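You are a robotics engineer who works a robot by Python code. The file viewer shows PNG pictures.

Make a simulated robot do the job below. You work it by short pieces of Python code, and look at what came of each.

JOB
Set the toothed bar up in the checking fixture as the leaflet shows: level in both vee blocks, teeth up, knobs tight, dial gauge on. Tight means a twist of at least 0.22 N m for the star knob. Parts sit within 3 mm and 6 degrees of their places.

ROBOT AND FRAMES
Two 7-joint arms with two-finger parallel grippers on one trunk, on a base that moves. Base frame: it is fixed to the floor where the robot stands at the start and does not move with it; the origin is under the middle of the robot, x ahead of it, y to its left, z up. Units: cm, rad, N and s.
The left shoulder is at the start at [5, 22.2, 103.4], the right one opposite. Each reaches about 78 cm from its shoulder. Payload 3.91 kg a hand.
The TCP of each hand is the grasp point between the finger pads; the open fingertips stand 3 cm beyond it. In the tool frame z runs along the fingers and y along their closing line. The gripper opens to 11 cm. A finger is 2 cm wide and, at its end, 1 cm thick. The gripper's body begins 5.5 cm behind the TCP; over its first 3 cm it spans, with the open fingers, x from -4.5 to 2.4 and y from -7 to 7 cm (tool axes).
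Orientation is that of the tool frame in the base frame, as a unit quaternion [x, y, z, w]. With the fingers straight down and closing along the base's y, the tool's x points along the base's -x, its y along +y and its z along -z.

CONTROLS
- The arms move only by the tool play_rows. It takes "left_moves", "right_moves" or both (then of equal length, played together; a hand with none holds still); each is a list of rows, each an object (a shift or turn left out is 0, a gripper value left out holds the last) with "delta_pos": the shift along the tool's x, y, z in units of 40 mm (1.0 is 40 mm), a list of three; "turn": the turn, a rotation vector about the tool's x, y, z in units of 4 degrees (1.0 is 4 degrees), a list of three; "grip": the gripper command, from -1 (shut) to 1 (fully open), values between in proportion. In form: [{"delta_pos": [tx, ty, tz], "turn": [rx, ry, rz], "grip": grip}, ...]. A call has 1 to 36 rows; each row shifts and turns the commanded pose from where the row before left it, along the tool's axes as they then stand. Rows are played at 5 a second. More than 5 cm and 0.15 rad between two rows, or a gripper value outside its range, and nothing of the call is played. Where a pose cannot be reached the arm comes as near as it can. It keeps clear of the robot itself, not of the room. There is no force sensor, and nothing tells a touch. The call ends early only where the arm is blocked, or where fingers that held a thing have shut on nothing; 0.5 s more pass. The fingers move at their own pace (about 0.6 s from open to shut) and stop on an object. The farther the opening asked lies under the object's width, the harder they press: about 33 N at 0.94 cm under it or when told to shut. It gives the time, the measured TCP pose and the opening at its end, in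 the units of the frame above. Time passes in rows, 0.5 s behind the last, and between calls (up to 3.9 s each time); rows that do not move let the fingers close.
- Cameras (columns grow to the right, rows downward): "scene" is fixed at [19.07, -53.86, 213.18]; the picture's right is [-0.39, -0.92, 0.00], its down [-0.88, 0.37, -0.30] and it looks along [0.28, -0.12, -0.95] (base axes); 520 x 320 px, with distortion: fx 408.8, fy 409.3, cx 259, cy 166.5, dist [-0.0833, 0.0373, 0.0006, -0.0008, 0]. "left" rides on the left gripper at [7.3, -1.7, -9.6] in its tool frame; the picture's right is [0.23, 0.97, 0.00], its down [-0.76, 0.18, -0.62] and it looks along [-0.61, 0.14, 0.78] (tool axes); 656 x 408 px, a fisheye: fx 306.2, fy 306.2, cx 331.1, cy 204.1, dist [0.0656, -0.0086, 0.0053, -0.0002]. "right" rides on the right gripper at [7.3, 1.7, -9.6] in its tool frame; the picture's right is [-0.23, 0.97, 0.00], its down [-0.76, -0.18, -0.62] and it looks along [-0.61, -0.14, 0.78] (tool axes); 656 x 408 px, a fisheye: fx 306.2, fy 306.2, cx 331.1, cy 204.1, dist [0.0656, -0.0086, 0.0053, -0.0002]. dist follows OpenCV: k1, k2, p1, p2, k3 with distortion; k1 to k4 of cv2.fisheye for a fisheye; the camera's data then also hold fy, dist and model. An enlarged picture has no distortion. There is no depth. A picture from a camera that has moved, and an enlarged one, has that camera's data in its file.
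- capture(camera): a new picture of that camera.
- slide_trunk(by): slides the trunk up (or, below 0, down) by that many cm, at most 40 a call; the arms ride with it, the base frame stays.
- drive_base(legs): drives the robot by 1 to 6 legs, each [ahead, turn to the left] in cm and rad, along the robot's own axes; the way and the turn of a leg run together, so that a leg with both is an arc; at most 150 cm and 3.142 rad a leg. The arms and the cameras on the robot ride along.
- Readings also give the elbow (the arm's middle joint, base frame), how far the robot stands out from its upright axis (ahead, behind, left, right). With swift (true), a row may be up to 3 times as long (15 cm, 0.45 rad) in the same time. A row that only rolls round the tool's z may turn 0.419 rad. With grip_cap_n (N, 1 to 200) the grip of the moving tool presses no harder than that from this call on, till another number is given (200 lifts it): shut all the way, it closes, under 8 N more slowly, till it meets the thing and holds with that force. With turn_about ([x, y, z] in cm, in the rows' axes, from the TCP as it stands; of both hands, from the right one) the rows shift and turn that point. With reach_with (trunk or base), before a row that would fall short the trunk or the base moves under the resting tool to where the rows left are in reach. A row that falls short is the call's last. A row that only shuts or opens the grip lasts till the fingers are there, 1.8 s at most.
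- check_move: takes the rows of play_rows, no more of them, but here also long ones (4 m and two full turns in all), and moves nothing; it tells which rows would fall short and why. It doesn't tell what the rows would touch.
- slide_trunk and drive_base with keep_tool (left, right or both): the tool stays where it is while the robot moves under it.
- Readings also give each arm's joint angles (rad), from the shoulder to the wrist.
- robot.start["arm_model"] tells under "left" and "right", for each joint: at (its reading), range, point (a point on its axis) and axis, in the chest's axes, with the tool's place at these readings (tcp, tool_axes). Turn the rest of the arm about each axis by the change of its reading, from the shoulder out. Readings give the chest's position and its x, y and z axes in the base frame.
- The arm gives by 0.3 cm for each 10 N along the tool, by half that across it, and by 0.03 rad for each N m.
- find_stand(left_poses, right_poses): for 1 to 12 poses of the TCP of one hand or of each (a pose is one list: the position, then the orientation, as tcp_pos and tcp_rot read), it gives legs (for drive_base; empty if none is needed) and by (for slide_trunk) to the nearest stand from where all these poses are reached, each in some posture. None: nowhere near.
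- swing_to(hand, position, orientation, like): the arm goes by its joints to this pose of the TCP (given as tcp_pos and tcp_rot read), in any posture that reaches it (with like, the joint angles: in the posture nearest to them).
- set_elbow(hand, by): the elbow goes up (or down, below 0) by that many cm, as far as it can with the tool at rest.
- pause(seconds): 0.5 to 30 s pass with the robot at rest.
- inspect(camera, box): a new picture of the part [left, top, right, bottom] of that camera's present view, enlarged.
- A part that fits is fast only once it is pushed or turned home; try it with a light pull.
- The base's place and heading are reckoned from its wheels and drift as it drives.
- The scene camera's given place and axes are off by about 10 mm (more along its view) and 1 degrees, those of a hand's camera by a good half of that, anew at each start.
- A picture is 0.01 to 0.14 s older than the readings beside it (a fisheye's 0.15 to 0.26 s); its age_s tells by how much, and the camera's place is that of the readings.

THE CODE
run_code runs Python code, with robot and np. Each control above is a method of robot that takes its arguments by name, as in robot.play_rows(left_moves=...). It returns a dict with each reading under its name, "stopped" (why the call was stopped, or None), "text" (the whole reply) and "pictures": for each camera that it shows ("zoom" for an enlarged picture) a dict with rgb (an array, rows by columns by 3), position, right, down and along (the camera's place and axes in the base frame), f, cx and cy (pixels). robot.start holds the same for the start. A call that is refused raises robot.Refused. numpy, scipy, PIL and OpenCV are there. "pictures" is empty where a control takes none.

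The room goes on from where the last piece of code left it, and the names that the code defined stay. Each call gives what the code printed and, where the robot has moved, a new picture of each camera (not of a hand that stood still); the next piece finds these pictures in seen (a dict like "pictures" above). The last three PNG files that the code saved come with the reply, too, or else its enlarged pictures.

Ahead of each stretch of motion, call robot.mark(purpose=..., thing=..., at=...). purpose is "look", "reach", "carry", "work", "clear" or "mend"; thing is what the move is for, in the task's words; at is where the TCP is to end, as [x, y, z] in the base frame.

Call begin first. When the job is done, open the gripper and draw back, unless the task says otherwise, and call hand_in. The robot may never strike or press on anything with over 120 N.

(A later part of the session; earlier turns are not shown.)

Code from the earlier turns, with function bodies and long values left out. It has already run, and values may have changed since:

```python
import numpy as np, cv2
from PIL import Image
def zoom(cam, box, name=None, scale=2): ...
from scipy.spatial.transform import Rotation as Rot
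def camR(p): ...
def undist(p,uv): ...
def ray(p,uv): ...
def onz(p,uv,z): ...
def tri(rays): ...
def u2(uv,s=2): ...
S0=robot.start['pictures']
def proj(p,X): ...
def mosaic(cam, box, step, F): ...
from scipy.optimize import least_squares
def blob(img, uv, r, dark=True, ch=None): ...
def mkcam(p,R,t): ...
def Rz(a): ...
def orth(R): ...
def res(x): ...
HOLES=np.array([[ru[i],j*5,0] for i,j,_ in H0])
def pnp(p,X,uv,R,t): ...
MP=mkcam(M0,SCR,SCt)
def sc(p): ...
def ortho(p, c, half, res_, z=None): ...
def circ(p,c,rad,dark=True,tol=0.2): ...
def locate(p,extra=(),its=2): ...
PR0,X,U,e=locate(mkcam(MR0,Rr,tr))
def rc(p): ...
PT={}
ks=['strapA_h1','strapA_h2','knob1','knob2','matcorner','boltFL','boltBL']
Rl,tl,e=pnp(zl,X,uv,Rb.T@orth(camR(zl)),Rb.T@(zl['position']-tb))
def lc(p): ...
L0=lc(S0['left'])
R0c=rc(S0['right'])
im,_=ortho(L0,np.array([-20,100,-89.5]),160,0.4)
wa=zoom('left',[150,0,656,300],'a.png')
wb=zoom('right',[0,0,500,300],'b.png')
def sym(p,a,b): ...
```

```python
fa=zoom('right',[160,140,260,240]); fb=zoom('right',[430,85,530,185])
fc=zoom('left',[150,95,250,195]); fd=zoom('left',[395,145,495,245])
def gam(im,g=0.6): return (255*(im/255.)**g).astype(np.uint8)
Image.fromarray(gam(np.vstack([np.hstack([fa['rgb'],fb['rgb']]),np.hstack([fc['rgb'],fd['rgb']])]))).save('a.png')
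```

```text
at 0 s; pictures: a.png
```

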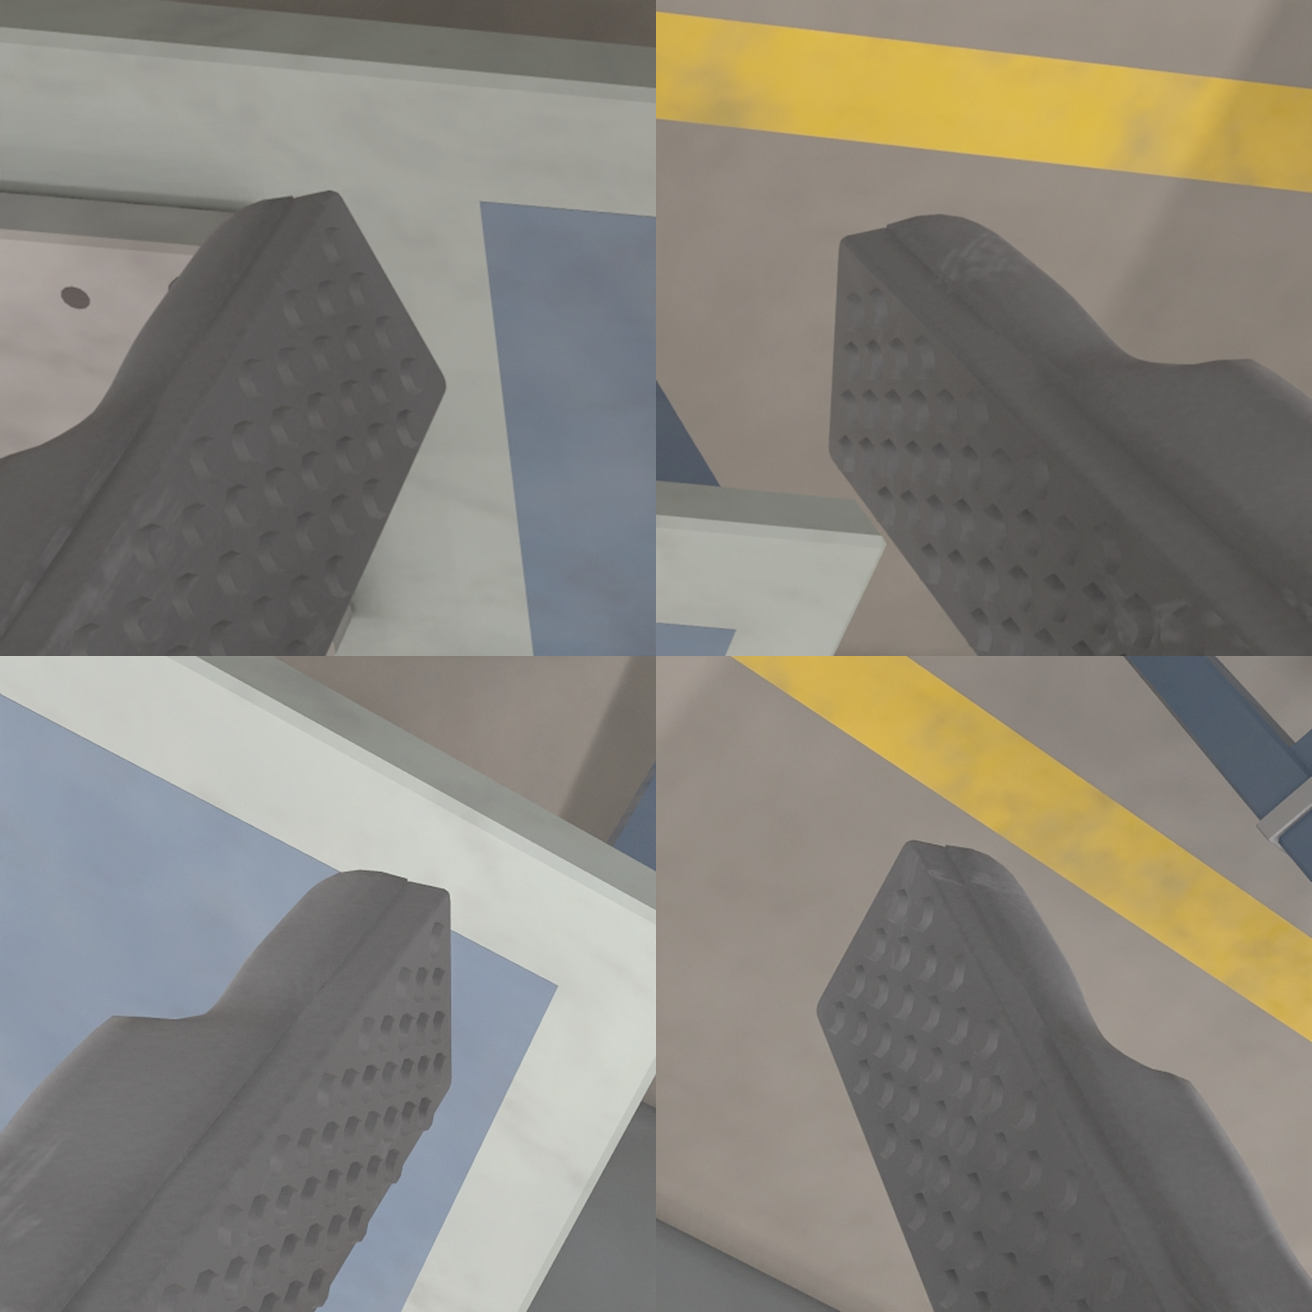

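```python
ST=robot.start
def pose(r,h): return np.array(r[h+'_tcp_pos'],float),Rot.from_quat(r[h+'_tcp_rot']).as_matrix()
NOM={};HE={}
tips={'right':[(fa,(335,188),1,-1),(fa,(447,385),-1,-1),(fb,(184,237),1,1),(fb,(173,453),-1,1)],
      'left':[(fc,(450,234),1,-1),(fc,(451,427),-1,-1),(fd,(252,182),1,1),(fd,(160,354),-1,1)]}
CP0={'right':(camR(PR0),PR0['position']),'left':(Rl,tl)}
for h in ('left','right'):
    p,R=pose(ST,h); c=S0[h]; NOM[h]=(R.T@orth(camR(c)),R.T@(c['position']-p)); print(h,NOM[h][1])
    def res(x):
        Rc=Rot.from_rotvec(x[:3]).as_matrix()@NOM[h][0]; tc=NOM[h][1]+x[3:6]
        o=[(proj(mkcam(z,Rc,tc),[sx*x[6],sy*5.5,3.0])[0]-uv)/1.5 for z,uv,sx,sy in tips[h]]
        up=R@Rc@CP0[h][0].T@[0,0,1]
        return np.r_[np.ravel(o),up[:2]/0.003,x[:3]/0.01,x[3:6]/0.55]
    s=least_squares(res,np.r_[np.zeros(6),1]); print(np.degrees(s.x[:3]),s.x[3:],s.fun)
    HE[h]=(Rot.from_rotvec(s.x[:3]).as_matrix()@NOM[h][0],NOM[h][1]+s.x[3:6])
    Rb=R@HE[h][0]@CP0[h][0].T; tb=p+R@HE[h][1]-Rb@CP0[h][1]; print(np.degrees(Rot.from_matrix(Rb).as_euler('ZYX')),tb)
```

```text
left [ 7.191 -1.759 -9.701]
[-0.234  0.036 -0.386] [ 0.26   0.098 -0.126  0.95 ] [-0.049 -0.352  0.022  0.517  0.132  0.47  -0.103 -0.649  0.073  0.376 -0.408  0.063 -0.674  0.472  0.179 -0.23 ]
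[-19.373  -0.01   -0.065] [ 37.343 -88.041  87.989]
right [ 7.151  1.59  -9.644]
[-0.336  0.041 -0.073] [-0.922 -0.279  1.372  0.955] [ 0.065  0.427  0.009 -0.51  -0.064 -0.399 -0.015  0.481 -0.011  0.011 -0.586  0.072 -0.127 -1.676 -0.506  2.494]
[-19.323  -0.002  -0.001] [ 37.398 -87.965  88.016]
at 0 s; pictures: none, as the robot has not moved
```

```python
AM=ST['arm_model']
def fk(h,q):
    m=AM[h]; R=np.eye(3); t=np.zeros(3); P=[]
    for i in range(7):
        a=np.array(m['axis'][i]);a/=np.linalg.norm(a);pt=np.array(m['point'][i]); P.append(R@pt+t)
        Ri=Rot.from_rotvec(a*(q[i]-m['at'][i])).as_matrix()
        t=t+R@(pt-Ri@pt); R=R@Ri
    return R@np.array(m['tcp'])+t,R@orth(np.array(m['tool_axes']).T),np.array(P)
def ik(h,p,R,q0,w=0.02):
    rg=np.array(AM[h]['range'])
    def res(q):
        a,b,_=fk(h,q); return np.r_[a-p,20*Rot.from_matrix(b@R.T).as_rotvec(),w*(q-q0)]
    s=least_squares(res,np.clip(q0,rg[:,0]+1e-3,rg[:,1]-1e-3),bounds=(rg[:,0],rg[:,1])); return s.x,np.linalg.norm(s.fun[:6])
def tool(psi,lean=0,toward=0):
    # fingers down, camera side toward psi (deg); wrist leaned by lean deg toward azimuth
    a=np.radians(psi); R=np.array([[np.cos(a),np.sin(a),0],[np.sin(a),-np.cos(a),0],[0,0,-1.]]).T
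    b=np.radians(toward); return Rot.from_rotvec(np.radians(lean)*np.array([-np.sin(b),np.cos(b),0])).as_matrix()@R
PB=[Rz(np.radians(-19.35)),np.array([37.37,-88.0,88.0])]  # plate -> base
def p2b(p,R=None): return PB[0]@np.array(p,float)+PB[1] if R is None else (PB[0]@np.array(p,float)+PB[1],PB[0]@R)
def b2p(p,R=None): return PB[0].T@(np.array(p,float)-PB[1]) if R is None else (PB[0].T@(np.array(p,float)-PB[1]),PB[0].T@R)
def torows(poses,grips=None):
    rows=[]
    for k in range(1,len(poses)):
        (p0,R0),(p1,R1)=poses[k-1],poses[k]
        r={'delta_pos':[float(v) for v in R0.T@(p1-p0)/4],'turn':[float(v) for v in np.degrees(Rot.from_matrix(R0.T@R1).as_rotvec())/4]}
        if grips is not None and grips[k-1] is not None: r['grip']=float(grips[k-1])
        rows.append(r)
    return rows
print(b2p([0,0,0]))
def rel(C,th,p,R):
    Q=Rz(np.radians(th)); return Q.T@(np.array(p,float)-[C[0],C[1],-88.]),Q.T@R
C=(4,106);th=-55
for h,p,R in [('left',(34,71.3,2),tool(9.4)),('left',(34,71.3,2),tool(-80.6)),('right',(39.9,62.8,1.2),tool(95.4,25,95.4))]:
    a,b=rel(C,th,p,R); q,e=ik(h,a-[0,0,103.5],b,np.array(ST[h+'_joint angles'])); print(h,a,q,e)
    P=fk(h,q)[2]; print('elbow',Rz(np.radians(th))@P[3]+[C[0],C[1],15.5])
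    r=robot.check_move(**{h+'_moves':torows([pose(ST,h),(a+[0,0,15],b),(a,b)])}); print(r['text'])
```

```text
[-64.417  70.647 -88.   ]
left [45.632  4.671 90.   ] [ 2.505  0.007 -2.566  2.115 -1.737  0.367 -3.002] 11.471166470596222
elbow [35.265 98.552 38.448]
left hand would fall short: row 1, 2 (row 1: joint 6, 7 at its end (1 is at the shoulder); short by 10.7 cm and 0.925 rad; another posture of the arm reaches the last pose; with reach_with the robot looks for a place from which the rows are in reach)
left [45.632  4.671 90.   ] [ 2.386 -0.025 -2.566  1.552 -0.452  0.963  0.279] 9.560314692071149e-05
elbow [35.958 95.896 35.98 ]
every row is in reach
right [55.979  4.629 89.2  ] [-1.152  2.566  1.197  1.87  -1.747  0.942 -1.334] 16.00614884690419
elbow [-9.555 61.073 25.401]
right hand would fall short: row 1, 2 (row 1: the arm would meet the other arm; short by 27.9 cm and 0.384 rad; another posture of the arm reaches the last pose; with reach_with the robot looks for a place from which the rows are in reach)
at 0 s; pictures: scene
```

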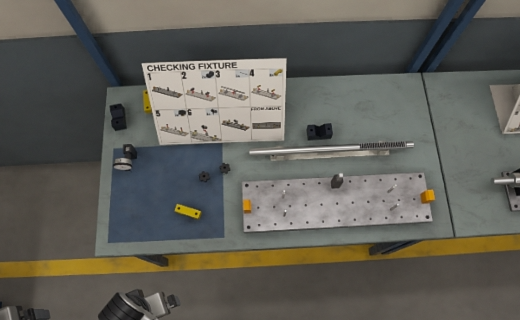

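```python
AXS={h:(np.array(AM[h]['axis'])/np.linalg.norm(AM[h]['axis'],axis=1)[:,None],np.array(AM[h]['point']),np.array(AM[h]['at']),np.array(AM[h]['tcp']),orth(np.array(AM[h]['tool_axes']).T)) for h in AM}
def fkj(h,q):
    ax,pt,at,tcp,TA=AXS[h]; Rs=Rot.from_rotvec(ax*(q-at)[:,None]).as_matrix(); R=np.eye(3);t=np.zeros(3);P=[];A=[]
    for i in range(7):
        P.append(R@pt[i]+t);A.append(R@ax[i]); t=t+R@(pt[i]-Rs[i]@pt[i]); R=R@Rs[i]
    return R@tcp+t,R@TA,np.array(P),np.array(A)
def fk(h,q): return fkj(h,np.array(q,float))[:3]
def swivel(h,P):
    n=P[5]-P[1];n/=np.linalg.norm(n); d=np.array([0,0,-1.]);d-=n*(n@d);d/=np.linalg.norm(d); o=np.cross(n,d)*(1 if h=='left' else -1)
    e=P[3]-P[1]; return np.degrees(np.arctan2(e@o,e@d))
RG=np.array(AM['left']['range'])
def iks(h,p,R,sw,seeds=None):
    def res(q):
        a,b,P=fk(h,q); return np.r_[a-p,20*Rot.from_matrix(b@R.T).as_rotvec(),0.1*((swivel(h,P)-sw+180)%360-180)]
    out=[]
    for s0 in (seeds if seeds is not None else [[0.5,0.8,-0.5,1.2,-0.8,1.3,0],[1.5,1.0,-1.8,1.2,0,1.3,0],[0.1,2.3,0.5,1.5,-0.5,1.5,0],[2.6,0,-2,1.,-0.4,1.5,0],[0.5,0.8,-0.5,1.2,1.8,-1.3,0]]):
        s=least_squares(res,s0,max_nfev=60); q=(s.x+np.pi)%(2*np.pi)-np.pi
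        if np.linalg.norm(s.fun)<0.05 and not any(np.abs(q-o).max()<0.05 for o in out): out.append(q)
    return [(q,float(np.min(np.minimum(q-RG[:,0],RG[:,1]-q)))) for q in out]
for h in ('left','right'): print(h,swivel(h,fk(h,ST[h+'_joint angles'])[2]), fk(h,np.zeros(7))[:2])
for h,p,R in [('left',(34,71.3,2),tool(9.4)),('right',(39.9,62.8,1.2),tool(95.4,25,95.4)),('left',(39.9,62.8,1.2),tool(95.4,25,95.4))]:
    a,b=rel(C,th,p,R); print(h,a)
    for sw in (30,60,90,120,150,180):
        for q,m in iks(h,a-[0,0,108],b,sw):
            if m>-0.2: print('  ',sw,q,round(m,2))
```

```text
left 144.18170828405 (array([  4.989,  22.207, -77.553]), array([[-1., -0., -0.],
       [-0.,  1.,  0.],
       [ 0.,  0., -1.]]))
right 108.88077545153554 (array([  4.998, -22.223, -77.574]), array([[-1., -0.,  0.],
       [-0.,  1., -0.],
       [-0., -0., -1.]]))
left [45.632  4.671 90.   ]
   60 [ 1.22   0.268 -1.066  1.569 -1.937  1.955  2.266] 0.05
   60 [ 1.22   0.268 -1.066  1.568  1.204 -1.954 -0.876] 0.05
   90 [ 1.588  0.361 -1.561  1.569 -1.555  1.587  2.332] 0.42
   90 [ 1.588  0.361 -1.561  1.568  1.587 -1.587 -0.81 ] 0.42
   120 [ 1.958  0.274 -2.059  1.569 -1.172  1.221  2.254] 0.51
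   120 [ 1.958  0.274 -2.059  1.568  1.969 -1.221 -0.888] 0.51
   150 [ 2.238  0.04  -2.483  1.569 -0.679  0.921  1.999] 0.08
   150 [ 2.238  0.039 -2.484  1.568  2.463 -0.921 -1.143] 0.08
right [55.979  4.629 89.2  ]
   30 [ 1.11  -0.322 -0.739  0.965  0.125 -1.849  1.236] 0.08
   30 [ 1.11  -0.322 -0.739  0.965 -3.017  1.848 -1.906] -0.15
   60 [ 1.309 -0.183 -1.157  0.965  0.643 -1.757  1.469] 0.22
   60 [ 1.309 -0.183 -1.157  0.965 -2.499  1.756 -1.673] 0.22
   90 [ 1.544 -0.136 -1.588  0.965  1.121 -1.568  1.625] 0.27
   90 [ 1.544 -0.136 -1.588  0.965 -2.02   1.567 -1.517] 0.26
   120 [ 1.778 -0.191 -2.017  0.965  1.578 -1.329  1.679] 0.21
   120 [ 1.778 -0.191 -2.018  0.965 -1.563  1.329 -1.463] 0.21
   150 [ 1.973 -0.336 -2.434  0.965  2.065 -1.092  1.614] 0.07
   150 [ 1.973 -0.336 -2.435  0.965 -1.076  1.092 -1.528] 0.07
left [55.979  4.629 89.2  ]
   30 [ 0.927  0.1   -0.598  1.472  0.561 -1.742  0.175] 0.26
   30 [ 0.927  0.1   -0.598  1.472 -2.58   1.743 -2.967] 0.04
   60 [ 1.185  0.334 -1.051  1.472  0.961 -1.497  0.431] 0.51
   60 [ 1.184  0.334 -1.051  1.472 -2.181  1.497 -2.71 ] 0.29
   90 [ 1.543  0.422 -1.582  1.472  1.312 -1.174  0.584] 0.82
   90 [ 1.543  0.422 -1.582  1.472 -1.83   1.174 -2.557] 0.44
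   120 [ 1.898  0.327 -2.11   1.471  1.682 -0.82   0.615] 0.46
   120 [ 1.898  0.327 -2.11   1.472 -1.46   0.82  -2.526] 0.46
   150 [ 2.151  0.088 -2.56   1.471  2.249 -0.491  0.392] 0.01
   150 [ 2.151  0.088 -2.56   1.472 -0.893  0.491 -2.749] 0.01
at 0 s; pictures: none, as the robot has not moved
```

```python
seed=[[1.5,0.4,-1.6,1.4,-1.4,1.5,0]]
def table(C,th,zc,items,sws=(60,90,120)):
    for n,h,p,R in items:
        a,b=rel(C,th,p,R); o=[]
        for sw in sws:
            s=iks(h,a-[0,0,zc],b,sw,seed); o.append(s[0] if s else None)
        print(n,h,a,[None if s is None else round(s[1],2) for s in o],None if o[1] is None else o[1][0])
it1=[('V2','left',(34,71.3,1),tool(189.4)),('V2 up','left',(34,71.3,22),tool(189.4)),('SB','right',(39.9,62.8,1.2),tool(95.4,25,95.4)),('SB up','right',(36,70,22),tool(95.4,15,95.4))]
table((8,106),-45,110,it1)
it2=[('Lstud','left',(0,17,3),tool(180)),('Lstud up','left',(0,17,14),tool(180)),('V1','left',(24.8,3.2,1),tool(-90)),('V1 up','left',(24.8,3.2,14),tool(-90)),('Rstud','left',(0,-17,12),tool(180)),('Rstud0','left',(0,-17,12),tool(0)),
('bar','left',(18,0,3),tool(-90)),('barin','left',(0,0,6),tool(-90)),('SBin','right',(0,-17,8),tool(90,25,90)),('SA','left',(0.1,47.3,1),tool(159)),('SA','left',(0.1,47.3,1),tool(-21)),('SAin','left',(0,17,8),tool(-90)),
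('k1','left',(11.3,41.9,2),tool(-90)),('kR','left',(2.9,-17,11),tool(-90)),('kL','left',(2.9,17,11),tool(-90)),('gauge','left',(20.5,66,9),tool(0)),('gauge','left',(20.5,66,14),tool(180)),('post','left',(6.25,0,14),tool(0))]
table((-36,12),-20,112,it2)
```

```text
V2 left [42.921 -6.152 89.   ] [0.14, 0.45, 0.37] [ 1.538  0.044 -1.596  1.398 -1.599  1.539 -0.837]
V2 up left [ 42.921  -6.152 110.   ] [-0.17, 0.12, 0.37] [ 1.889 -0.031 -1.346  1.171 -1.35   1.884 -0.919]
SB right [53.104 -7.99  89.2  ] [0.09, 0.36, 0.48] [ 1.51   0.285 -1.605  1.46  -2.04   1.643 -1.276]
SB up right [ 45.255  -5.657 110.   ] [-0.32, 0.04, 0.4] [ 1.886  0.278 -1.369  1.514 -1.529  1.965 -1.227]
Lstud left [32.119 17.011 91.   ] [-0.01, 0.22, 0.22] [ 1.518  0.927 -1.594  2.296 -1.638  1.543 -1.422]
Lstud up left [ 32.119  17.011 102.   ] [-0.16, 0.27, 0.27] [ 1.806  0.909 -1.476  2.243 -1.282  1.697 -1.433]
V1 left [60.143 12.526 89.   ] [0.32, 0.5, 0.46] [ 1.503  0.185 -1.583  0.73  -1.597  1.504 -0.675]
V1 up left [ 60.143  12.526 102.   ] [0.12, 0.29, 0.45] [ 1.724  0.152 -1.543  0.659 -1.518  1.721 -0.709]
Rstud left [ 43.748 -14.938 100.   ] [0.03, 0.1, 0.08] [ 1.693 -0.302 -1.477  0.93  -1.512  1.686 -1.552]
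Rstud0 left [ 43.748 -14.938 100.   ] [0.03, 0.1, 0.07] [ 1.693 -0.303 -1.477  0.929 -1.512  1.686  1.59 ]
bar left [54.848  7.193 91.   ] [0.2, 0.47, 0.48] [ 1.537  0.245 -1.582  1.094 -1.591  1.538 -0.372]
barin left [37.933  1.036 94.   ] [0.01, 0.42, 0.56] [ 1.588  0.318 -1.556  1.817 -1.551  1.586  0.278]
SBin right [ 43.748 -14.938  96.   ] [-0.32, 0.06, 0.48] [ 1.593  0.504 -1.557  1.827 -1.803  1.946 -0.648]
SA left [21.85  45.518 89.   ] [-0.06, 0.05, 0.06] [ 1.711  2.044 -1.818  2.243 -1.697  1.515 -2.949]
SA left [21.85  45.518 89.   ] [0.03, 0.27, 0.27] [ 1.71   2.044 -1.818  2.244 -1.697  1.515  0.193]
SAin left [32.119 17.011 96.   ] [-0.09, 0.22, 0.22] [ 1.65   0.926 -1.537  2.293 -1.471  1.612  0.148]
k1 left [34.221 44.274 90.   ] [-1.95, -0.27, 0.59] [ 2.768  1.622 -2.834  1.926 -1.639  1.526 -0.882]
kR left [ 46.473 -13.947  99.   ] [0.03, 0.09, 0.06] [ 1.676 -0.313 -1.496  0.815 -1.527  1.67  -0.088]
kL left [34.844 18.003 99.   ] [-0.12, 0.34, 0.28] [ 1.729  0.922 -1.526  2.177 -1.394  1.657  0.042]
gauge left [34.624 70.068 97.   ] [0.19, -0.11, -0.22] [-1.262  1.793  1.292  0.696 -1.546  1.638 -0.313]
gauge left [ 34.624  70.068 102.   ] [0.13, 0.21, -0.27] [ 2.129  1.282 -2.062  0.618 -1.522  1.722  2.792]
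post left [ 43.806   3.174 102.   ] [-0.08, 0.29, 0.6] [ 1.725  0.322 -1.476  1.575 -1.422  1.713  1.619]
at 0 s; pictures: none, as the robot has not moved
```

```python
def sim(s,legs,n=30):
    x,y,t=s; out=[]
    for d,a in legs:
        for i in range(n):
            x+=d/n*np.cos(t+a/n/2);y+=d/n*np.sin(t+a/n/2);t+=a/n; out.append((x,y,t))
    return np.array(out)
def benchdist(P): return np.hypot(np.maximum(-12.3-P[:,0],0),np.maximum(P[:,1]-76.8,0))
s0=(-64.6,70.55,np.radians(19.2)); goal=np.array([0,105.5,np.radians(-40)])
for d1 in (10,20,30,40):
    f=lambda x: sim(s0,[(d1,x[0]),(x[1],x[2])])[-1]-goal
    x=least_squares(f,[0.7,60,-1.7]).x; P=sim(s0,[(d1,x[0]),(x[1],x[2])]); print(d1,x,benchdist(P).min(),P[:,1].max())
f=lambda x: sim(s0,[(20,x[0]),(x[1],0),(38,x[2])])[-1]-goal
x=least_squares(f,[0.7,30,-1.7]).x; legs1=[[20,float(x[0])],[float(x[1]),0],[38,float(x[2])]]; P=sim(s0,legs1); print(legs1,benchdist(P).min(),P[:,1].max())
```

```text
10 [ 1.229 81.403 -2.262] 28.69999999999996 113.91517118531594
20 [ 1.098 68.569 -2.132] 28.700000000000145 113.02458225090884
30 [ 0.964 55.779 -1.998] 28.699999999999818 112.019519597283
40 [ 0.826 43.02  -1.859] 28.700000000000045 110.91155807666378
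[[20, 0.5861048380027425], [24.58939848239089, 0], [38, -1.6193397551833844]] 28.699999999999946 110.9905999052267
at 0 s; pictures: none, as the robot has not moved
```

```python
def L(v): return [round(float(x),2) for x in v]
robot.mark(purpose='reach',thing='vee block',at=L(p2b([34,71.3,1.2])))
r=robot.drive_base(legs=[[40,0.826],[43,-1.859]]); print(r['text'])
if not r['stopped']:
    r=robot.slide_trunk(by=9,keep_tool='both'); print(r['text'])
CUR=r
```

```text
time_s: 7.0
left_tcp_pos: [86.89, -18.06, 123.99]
left_tcp_rot: [0.475, 0.88, -0.001, 0.0]
left_gripper_width: 10.97
left_joint angles: [2.653, -0.11, -1.902, 0.813, -0.473, 2.009, -2.147]
left_elbow: [96.32, 5.48, 129.15]
right_tcp_pos: [60.12, -26.44, 120.22]
right_tcp_rot: [0.476, 0.88, -0.001, 0.0]
right_gripper_width: 11.0
right_joint angles: [0.127, 2.36, 0.585, 1.662, -0.6, 2.011, -2.615]
right_elbow: [38.05, -13.95, 125.17]
trunk travel left (down, up): [-27.6, 20.6]
robot x, y, heading: [71.26, 12.63, -0.99]
stands out: [38.6, 29.3, 29.3, 49.8]
chest position: [71.24, 12.44, 103.36]
chest axes: [[0.5461, -0.8377, 0.0003], [0.8377, 0.5461, 0.0], [-0.0001, 0.0003, 1.0]]
cut short: leg 2
time_s: 9.0
left_tcp_pos: [86.96, -18.1, 123.9]
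left_tcp_rot: [0.475, 0.88, 0.0, -0.001]
left_gripper_width: 10.97
left_joint angles: [2.627, 0.033, -1.929, 1.276, -0.494, 1.682, -2.037]
left_elbow: [100.47, 7.1, 137.86]
right_tcp_pos: [60.13, -26.47, 120.19]
right_tcp_rot: [0.477, 0.879, 0.0, 0.0]
right_gripper_width: 11.0
right_joint angles: [0.182, 2.189, 0.483, 1.988, -0.705, 1.829, -2.503]
right_elbow: [34.97, -15.74, 130.06]
trunk travel left (down, up): [-36.6, 11.6]
robot x, y, heading: [71.27, 12.62, -0.99]
stands out: [38.5, 29.3, 29.3, 53.4]
chest position: [71.42, 12.35, 112.35]
chest axes: [[0.546, -0.8378, -0.0001], [0.8378, 0.546, 0.0], [0.0, 0.0, 1.0]]
at 9 s; pictures: scene, right, left
```

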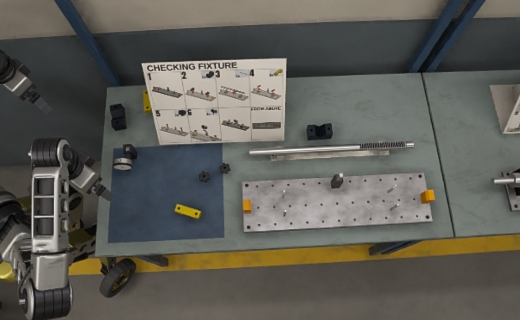

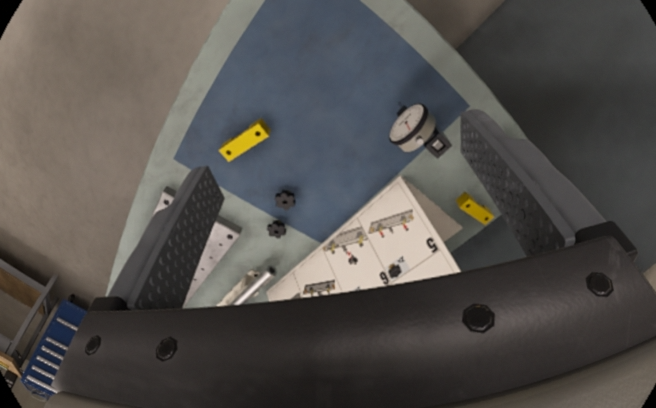

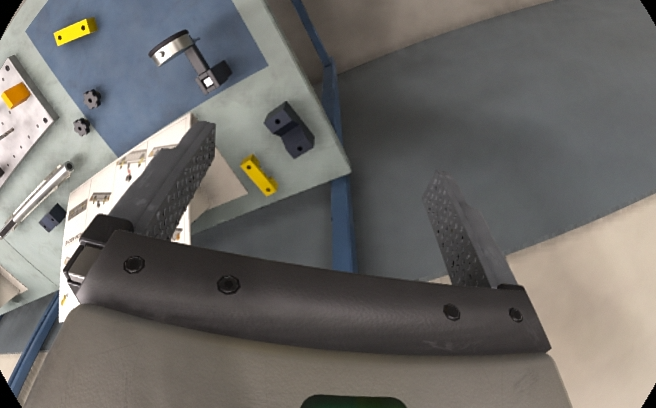

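```python
def handcam(r,h):
    p,R=b2p(*pose(r,h)); return R@HE[h][0],p+R@HE[h][1]
print(b2p([71.27,12.62,0]),np.degrees(-0.99)+19.35)
ML1=mosaic('left',[0,0,380,260],(109,109),1200.)
MR1=mosaic('right',[140,70,520,320],(109,109),1500.)
def overlay(p,pts,name,crop=None,sc_=1,lines=()):
    im=gam(p['rgb'],0.75)
    x0,y0=0,0
    if crop is not None:
        x0,y0,x1,y1=[int(max(0,v)) for v in crop]; im=im[y0:y1,x0:x1]
    im=cv2.resize(im,None,fx=sc_,fy=sc_,interpolation=cv2.INTER_CUBIC if sc_>1 else cv2.INTER_AREA)
    f=lambda q:tuple(int(round(v*16)) for v in np.clip((q-[x0,y0]+.5)*sc_-.5,-1e4,1e4))
    if len(pts):
        for q in proj(p,pts): cv2.circle(im,f(q),32,(255,0,0),-1,cv2.LINE_AA,4)
    for l in lines:
        q=proj(p,l)
        for a,b in zip(q[:-1],q[1:]): cv2.line(im,f(a),f(b),(0,255,0),1,cv2.LINE_AA,4)
    if name: Image.fromarray(im).save(name)
    return im
KP=np.array([PT[k] for k in ks])
PL1=mkcam(ML1,*handcam(CUR,'left')); PR1=mkcam(MR1,*handcam(CUR,'right'))
print(ML1['rgb'].shape,MR1['rgb'].shape)
overlay(PL1,np.r_[KP,HOLES],'a.png',sc_=0.5); overlay(PR1,np.r_[KP,HOLES],'b.png',sc_=0.6);
```

```text
[ -1.354 106.169 -88.   ] -37.372821717951496
(3055, 2816, 3) (1499, 2214, 3)
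at 9 s; pictures: a.png, b.png
```

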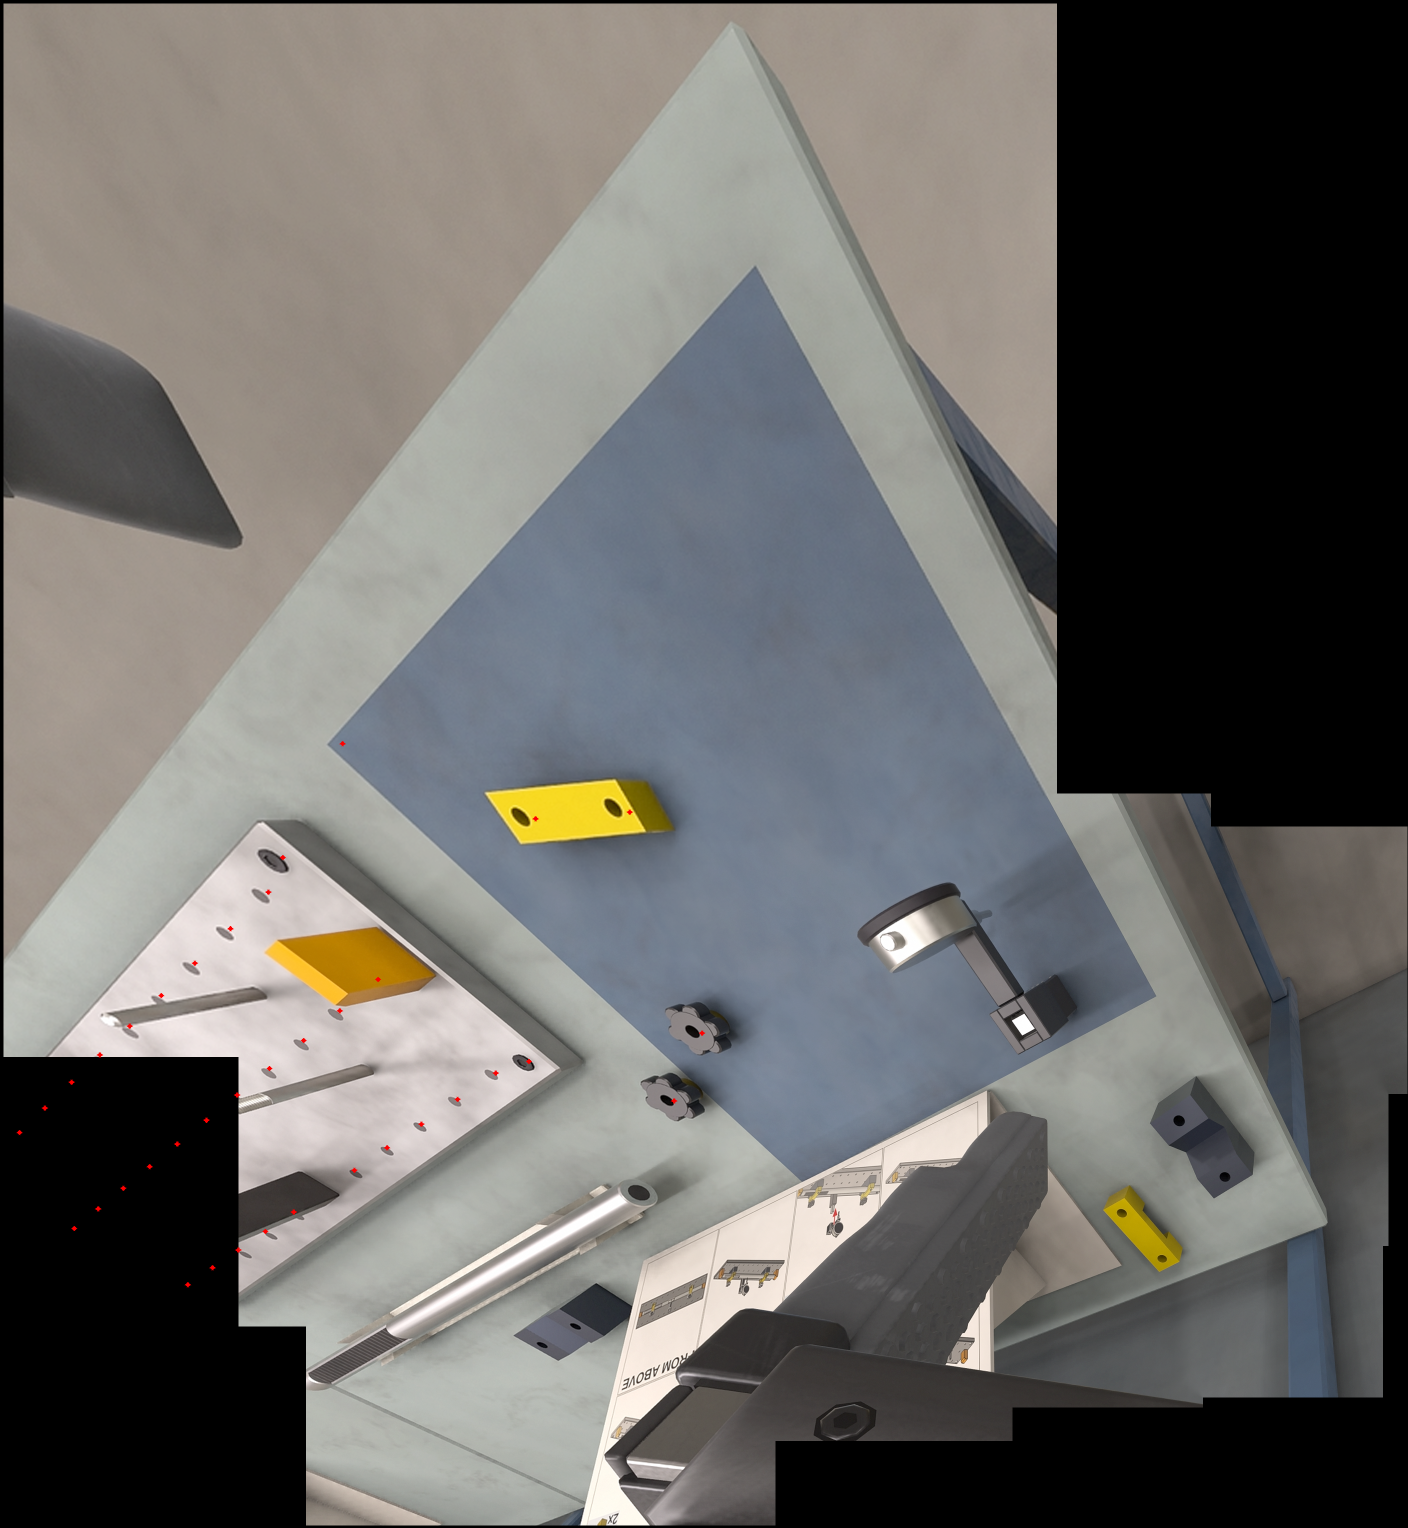

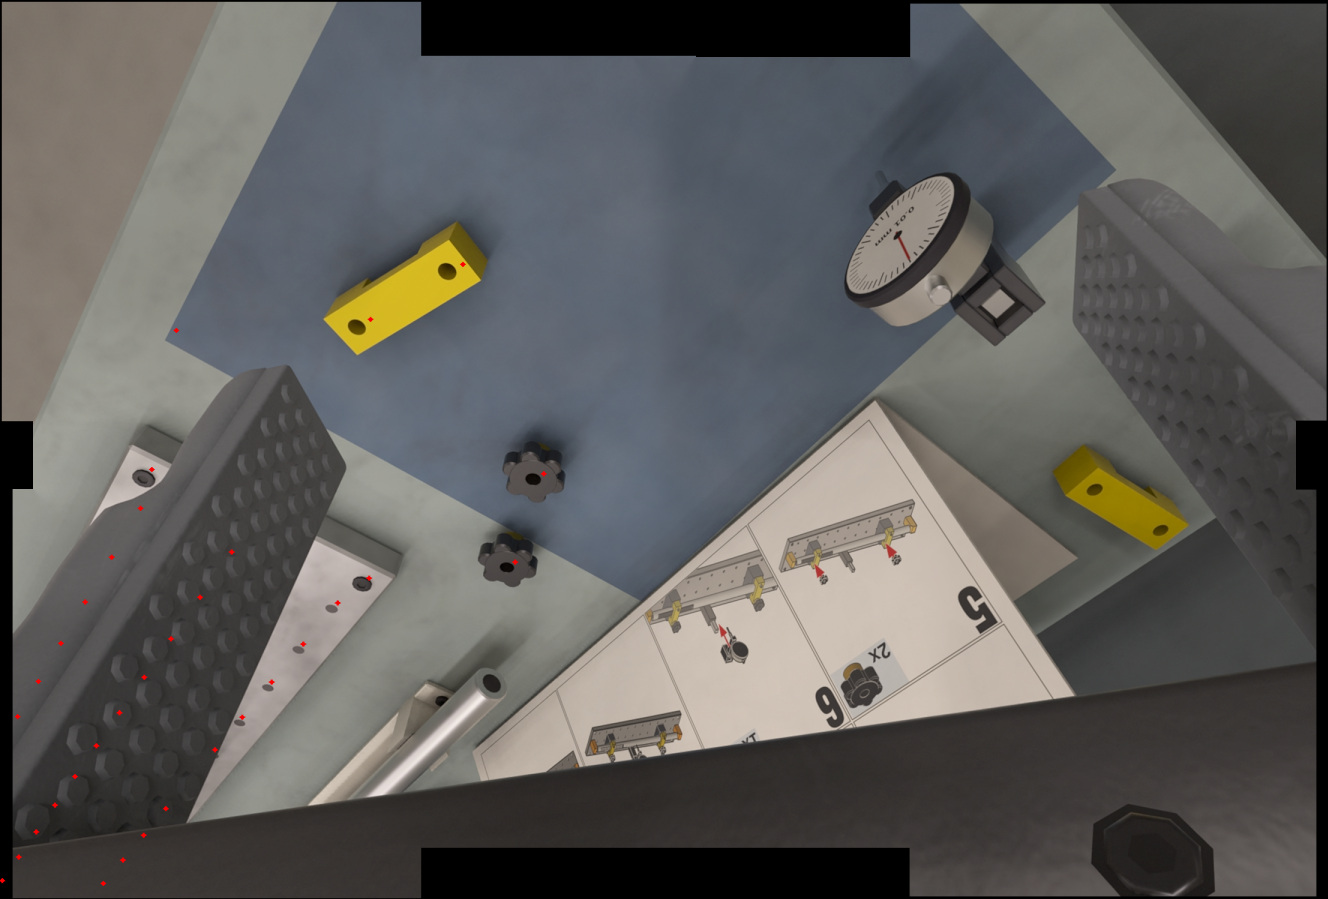

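```python
ZT=-2.27
PT['matFL']=onz(MP,(144.5,1181),ZT); PT['matBL']=onz(MP,(183,606.5),ZT)
ol={'strapA_h1':(520,817),'strapA_h2':(613,808),'knob1':(692,1031),'knob2':(667,1100),'matcorner':(328,744),'boltFL':(272,860),'boltBL':(523,1062),'matFL':(756,265),'matBL':(1156,996)}
orr={'strapA_h1':(357,327),'strapA_h2':(447,271),'knob1':(533,479),'knob2':(507,567),'matcorner':(165,340),'boltFL':(144,478),'boltBL':(362,583),'matBL':(1116,169)}
EX=[(PT[k],0.43) for k in ['strapA_h1','strapA_h2','knob1','knob2']]+[(PT['boltFL'],0.58),(PT['boltBL'],0.58)]
def refit(P,o,s):
    R,t,e=pnp(P,np.array([PT[k] for k in o]),np.array([u2(v,s) for v in o.values()]),camR(P),P['position']); print(t,e.std())
    P=mkcam(P,R,t); P2,X,U,e=locate(P,EX,1)
    mk=[k for k in o if k.startswith('mat')]
    R,t,e=pnp(P,np.r_[X,[PT[k] for k in mk]],np.r_[U,[u2(o[k],s) for k in mk]],R,t); print(len(X),t,e.std()); return mkcam(P,R,t)
PL1=refit(PL1,ol,0.5); PR1=refit(PR1,orr,0.6)
def pbfrom(r,h,P):
    p,R=pose(r,h); Rb=R@HE[h][0]@camR(P).T; tb=p+R@HE[h][1]-Rb@P['position']; return Rb,tb
def toolfrom(h,P):
    R=camR(P)@HE[h][0].T; return P['position']-R@HE[h][1],R
for h,P in (('left',PL1),('right',PR1)):
    Rb,tb=pbfrom(CUR,h,P); print(h,np.degrees(Rot.from_matrix(Rb).as_euler('ZYX')),tb,Rb@[34,71,0]+tb)
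CAL={'left':[(0,pose(ST,'left'),(Rl,tl)),(1,pose(CUR,'left'),(camR(PL1),PL1['position']))],'right':[(0,pose(ST,'right'),CP0['right']),(1,pose(CUR,'right'),(camR(PR1),PR1['position']))]}
for n,a,b,c in [('V2a',(193,357),(1224,1176),None),('V2b',(204,449),(1179,1120),None),('SBa',(384,270),(1162,1259),(1161,530)),('SBb',(390,360),(1122,1213),(1095,489)),('gpost',(268,608),(1022,1024),(997,303)),('gcap',(218,677),(887,941),(940,295)),('gface',(238,720),None,(898,235)),('V1a',(1378,497),(575,1326),None),('V1b',(1483,491),(542,1345),None),('barL',(1005,631),(638,1193),(491,683)),('sleeveBR',(294,581),(1018,1053),(996,345)),('sleeveBL',(242,583),(1050,1037),(1045,302)),('leafbase',None,(1120,1266),(1078,558))]:
    rs=([ray(MP,a)] if a else [])+([ray(PL1,u2(b,.5))] if b else [])+([ray(PR1,u2(c,.6))] if c else [])
    PT[n],e=tri(rs); print(n,PT[n],np.round(e,3))
for n in ['V2a','V2b','SBa','SBb','V1a','V1b','strapA_h1','strapA_h2','knob1','knob2']:
    rs=[];ds=[]
    for P in (MP,PL1,PR1,PR0):
        b=circ(P,PT[n],0.42)
        if b is not None: rs.append(ray(P,proj(P,b[0])[0])); ds.append(b[1])
    if len(rs)>1: PT[n],e=tri(rs); print(n,PT[n],np.round(e,3),np.round(ds,3))
```

```text
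[17.492 86.086 45.523] 0.718657072267841
19 [17.424 86.087 45.547] 0.7331941768649057
[-2.284 71.275 40.284] 0.5483956610061254
10 [-2.345 71.29  40.241] 0.33407067732359397
left [-18.537   0.278   0.224] [ 37.457 -88.634  87.944] [ 92.266 -32.128  88.057]
right [-18.597  -0.017   0.136] [ 37.364 -88.761  88.053] [ 92.231 -32.311  88.232]
V2a [36.883 71.819  1.821] [0.028 0.028]
V2b [31.25 70.92  1.68] [0.008 0.008]
SBa [42.928 61.81  -0.071] [0.007 0.035 0.032]
SBb [37.132 61.262 -0.072] [0.013 0.025 0.015]
gpost [20.469 65.98   4.379] [0.021 0.018 0.029]
gcap [14.073 65.971 11.507] [0.024 0.017 0.031]
gface [12.973 66.011  8.02 ] [0.01 0.01]
V1a [24.834  6.063  1.782] [0.019 0.019]
V1b [24.959  0.23   1.752] [0.038 0.038]
barL [18.04  26.944  1.729] [0.05  0.025 0.044]
sleeveBR [21.842 64.634  4.663] [0.033 0.036 0.043]
sleeveBL [21.83  67.324  4.761] [0.004 0.048 0.048]
leafbase [42.923 56.678 -1.874] [0.068 0.068]
V2a [36.948 71.82   1.772] [0.016 0.016] [0.876 0.873]
V2b [31.231 70.911  1.765] [0.003 0.003] [0.88  0.873]
SBa [42.896 61.781 -0.111] [0.006 0.006] [0.881 0.875]
SBb [37.078 61.252 -0.002] [0.039 0.008 0.043] [0.873 0.88  0.872]
V1a [24.822  6.04   1.754] [0.005 0.005] [0.877 0.854]
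V1b [24.951  0.243  1.762] [0.003 0.008 0.006] [0.873 0.855 0.847]
strapA_h1 [-0.911 44.547  0.036] [0.014 0.015 0.013 0.013] [0.871 0.878 0.872 0.87 ]
strapA_h2 [ 1.112 49.988  0.036] [0.007 0.016 0.018 0.013] [0.875 0.873 0.88  0.873]
knob1 [11.289 41.913  0.066] [0.009 0.012 0.017 0.012] [0.876 0.882 0.868 0.84 ]
knob2 [13.805 35.132  0.067] [0.002 0.011 0.013 0.006] [0.879 0.88  0.858 0.833]
at 9 s; pictures: none, as the robot has not moved
```

```python
from scipy.spatial.transform import Slerp
def setPB(yaw,pp,pb): PB[0]=Rz(np.radians(yaw)); PB[1]=np.array(pb)-PB[0]@np.array(pp,float)
setPB(-18.57,[34,71,0],[92.25,-32.2,88.1])
def G(w): return float(np.clip(w/5.5-1,-1,1))
def path(poses,v=4.2,w=0.13,blend=4.,ease=True,nmin=1):
    # smooth path through poses: list of poses, one per row
    P=np.array([p for p,_ in poses],float); Rs=Rot.from_matrix([R for _,R in poses])
    seg=np.maximum(np.maximum(np.linalg.norm(np.diff(P,axis=0),axis=1)/v,(Rs[:-1].inv()*Rs[1:]).magnitude()/w),1e-4)
    S=np.r_[0,np.cumsum(seg)]; T=S[-1]
    n=max(nmin,int(np.ceil(T+(1.5 if ease and T>1.5 else 0))))
    sp=np.minimum(1,np.minimum(np.arange(n)+.8,np.arange(n)[::-1]+.8)/2.1) if ease else np.ones(n)
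    s=np.r_[0,np.cumsum(sp)]; s=np.clip(s/s[-1]*T,0,T)
    f=lambda u:np.stack([np.interp(u,S,P[:,i]) for i in range(3)],-1)
    sl=Slerp(S,Rs); out=[]
    for u in s:
        b=min(blend/v,u,T-u); uu=np.clip(u+np.linspace(-b,b,21),0,T); out.append((f(uu).mean(0),sl(uu).mean().as_matrix()))
    return out
def brief(r,h):
    p,R=b2p(*pose(r,h)); print(h,'t',r['time_s'],'stop',r['stopped'],'tcp',p,'psi %.2f'%np.degrees(np.arctan2(R[1,0],R[0,0])),'z',R[:,2],'w',r[h+'_gripper_width'],'\n   q',r[h+'_joint angles'],'elbow',b2p(r[h+'_elbow']),'chest',r['chest position'])
    ex=[l for l in r['text'].split('\n') if not l.startswith(('time_s','left_','right_','trunk travel','robot x','stands','chest'))]
    if ex: print(ex)
def plan(h,wps,grip=None,**kw):
    ps=path([pose(CUR,h)]+[p2b(p,R) for p,R in wps],**kw); n=len(ps)-1
    return torows(ps,None if grip is None else [G(grip)]*n)
def play(h,rows,**kw):
    global CUR
    for i in range(0,len(rows),36):
        r=robot.play_rows(**{h+'_moves':rows[i:i+36]},**kw); CUR={**CUR,**r}
        if r['stopped']: break
    brief(CUR,h); return r
def go(h,wps,grip=None,extra={},**kw):
    rows=plan(h,wps,grip,**kw); c=robot.check_move(**{h+'_moves':rows[:36]})['text']
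    if 'every row is in reach' not in c: print('NOT MOVED',c); return None
    r=play(h,rows,**extra); p,R=b2p(*pose(CUR,h)); print('   rows',len(rows),'err',p-wps[-1][0],np.degrees(Rot.from_matrix(R@wps[-1][1].T).as_rotvec())); return r
brief(CUR,'left')
V2=(PT['V2a']+PT['V2b'])/2
robot.mark(purpose='reach',thing='vee block',at=L(p2b([V2[0],V2[1],1.3])))
go('left',[([V2[0]-1,V2[1]+1,19],tool(183)),([V2[0],V2[1],8.5],tool(189.03))],grip=6.5)
```

```text
left t 9.0 stop None tcp [24.495 82.681 35.8  ] psi 141.85 z [-0.002  0.    -1.   ] w 10.97 
   q [2.627, 0.033, -1.929, 1.276, -0.494, 1.682, -2.037] elbow [ 29.276 110.872  49.76 ] chest [71.42, 12.35, 112.35]
left t 11.5 stop None tcp [33.939 71.307  8.54 ] psi -171.30 z [ 0.    -0.002 -1.   ] w 6.44 
   q [1.977, -0.152, -2.143, 1.08, -0.887, 1.265, -1.318] elbow [35.094 99.27  34.98 ] chest [71.33, 12.33, 112.42]
["left joints allow a turn about the tool's z of: [1.745, -4.538]"]
   rows 10 err [-0.15  -0.059  0.04 ] [-0.111 -0.027 -0.33 ]
at 12 s; pictures: scene, left
```

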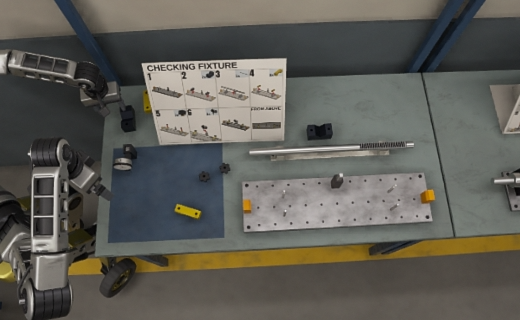

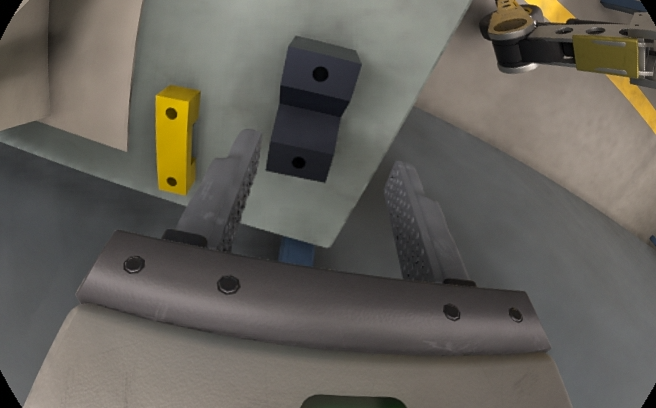

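```python
ML2=mosaic('left',[140,20,380,210],(125,125),1200.)
PL2=mkcam(ML2,*handcam(CUR,'left'))
for n in ['V2a','V2b','SBa','SBb']:
    b=circ(PL2,PT[n],0.435); print(n,b, None if b is None else b[0]-PT[n])
def vee(c,a,z0=-2.27,Lh=4.02,W=1.97,H=4.03,nw=1.8,nd=1.8):
    pr=np.array([[-Lh,0],[-Lh,H],[-nw,H],[0,H-nd],[nw,H],[Lh,H],[Lh,0],[-Lh,0]]); Q=Rz(np.radians(a)); o=np.array([c[0],c[1],z0])
    A=[np.array([[x,s*W,z] for x,z in pr])@Q.T+o for s in (-1,1)]
    return A+[np.array([A[0][i],A[1][i]]) for i in range(7)]
overlay(PL2,np.array([PT[n] for n in ['V2a','V2b','SBa','SBb']]),'a.png',lines=vee(V2,9.03));
```

```text
V2a None None
V2b None None
SBa (array([43.033, 61.801, -0.111]), 0.8863721551895142, 0.07315360366402071, 5.957760334014893) [0.136 0.02  0.   ]
SBb (array([37.179, 61.25 , -0.002]), 0.883713005065918, 0.10933299674458427, 8.036590576171875) [ 0.101 -0.002  0.   ]
at 12 s; pictures: a.png
```

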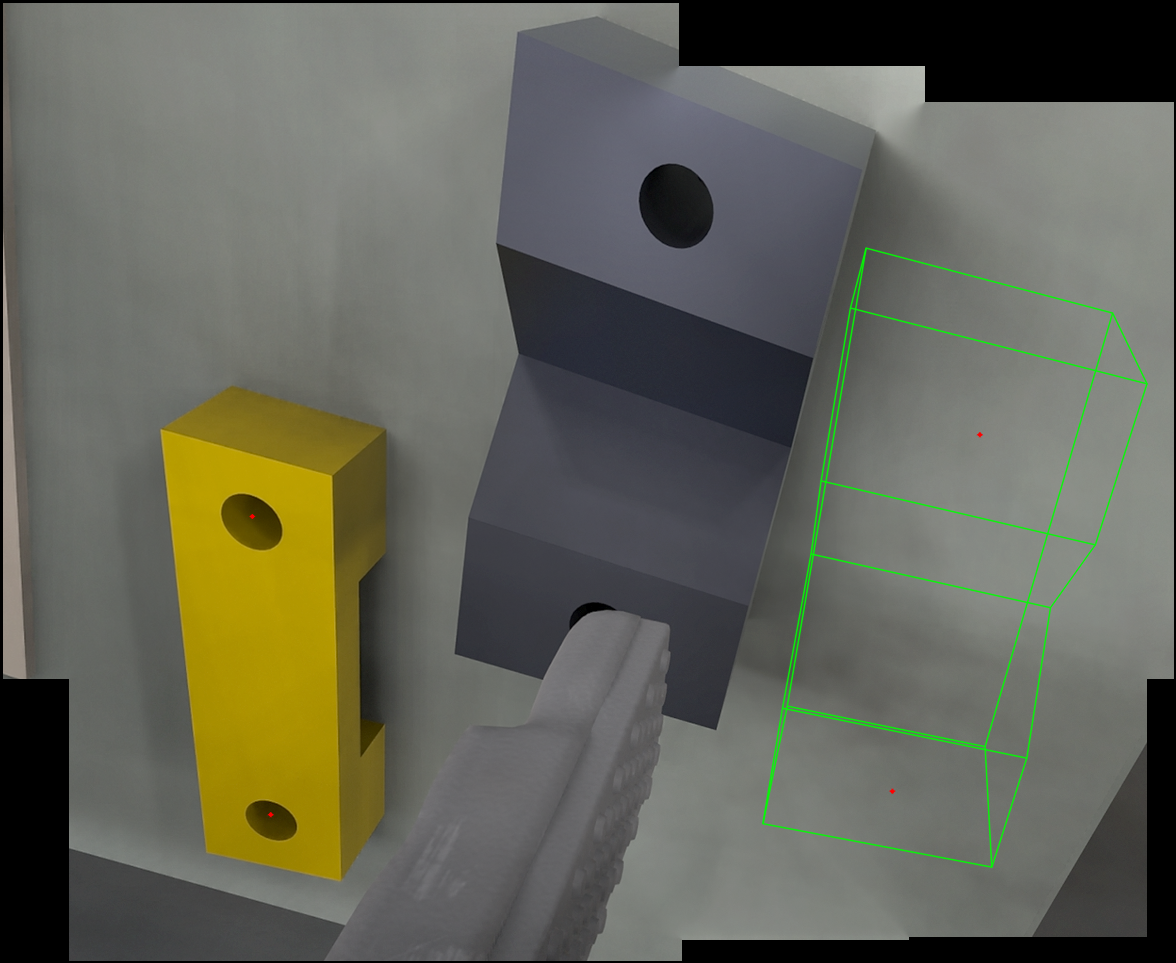

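```python
M1=sc(mosaic('scene',[85,50,460,270],(86,53),2450.))
allp=np.array([PT[n] for n in ['V2a','V2b','SBa','SBb','V1a','V1b','strapA_h1','strapA_h2','knob1','knob2','gpost','gcap','barL']])
overlay(M1,allp,'a.png',sc_=0.6)
c=robot.capture(camera='left'); Image.fromarray(c['pictures']['left']['rgb']).save('b.png'); print(c['text'])
for n,uv in dict(h=(676,206),c1=(518,32),c2=(862,170),c3=(716,730),c4=(454,654),n1=(496,243),n2=(813,358),n3=(469,517),n4=(748,605)).items(): print(n,onz(PL2,uv,1.77))
print(onz(PL2,(597,16),ZT),onz(PL2,(876,130),ZT),onz(PL2,(519,353),0),onz(PL2,(791,447),0))
print([onz(PL2,uv,0) for uv in [(161,429),(332,475),(341,881),(207,852)]])
```

```text
taken
h [30.17  66.485  1.77 ]
c1 [29.19  64.437  1.77 ]
c2 [28.974 68.427  1.77 ]
c3 [36.94  68.859  1.77 ]
c4 [37.166 64.863  1.77 ]
n1 [31.388 64.551  1.77 ]
n2 [31.167 68.546  1.77 ]
n3 [34.959 64.757  1.77 ]
n4 [34.741 68.732  1.77 ]
[29.175 64.408 -2.27 ] [28.955 68.414 -2.27 ] [33.153 64.653  0.   ] [32.934 68.633  0.   ]
[array([36.208, 59.953,  0.   ]), array([35.956, 62.342,  0.   ]), array([43.904, 63.155,  0.   ]), array([44.141, 60.776,  0.   ])]
at 12 s; pictures: a.png, b.png
```

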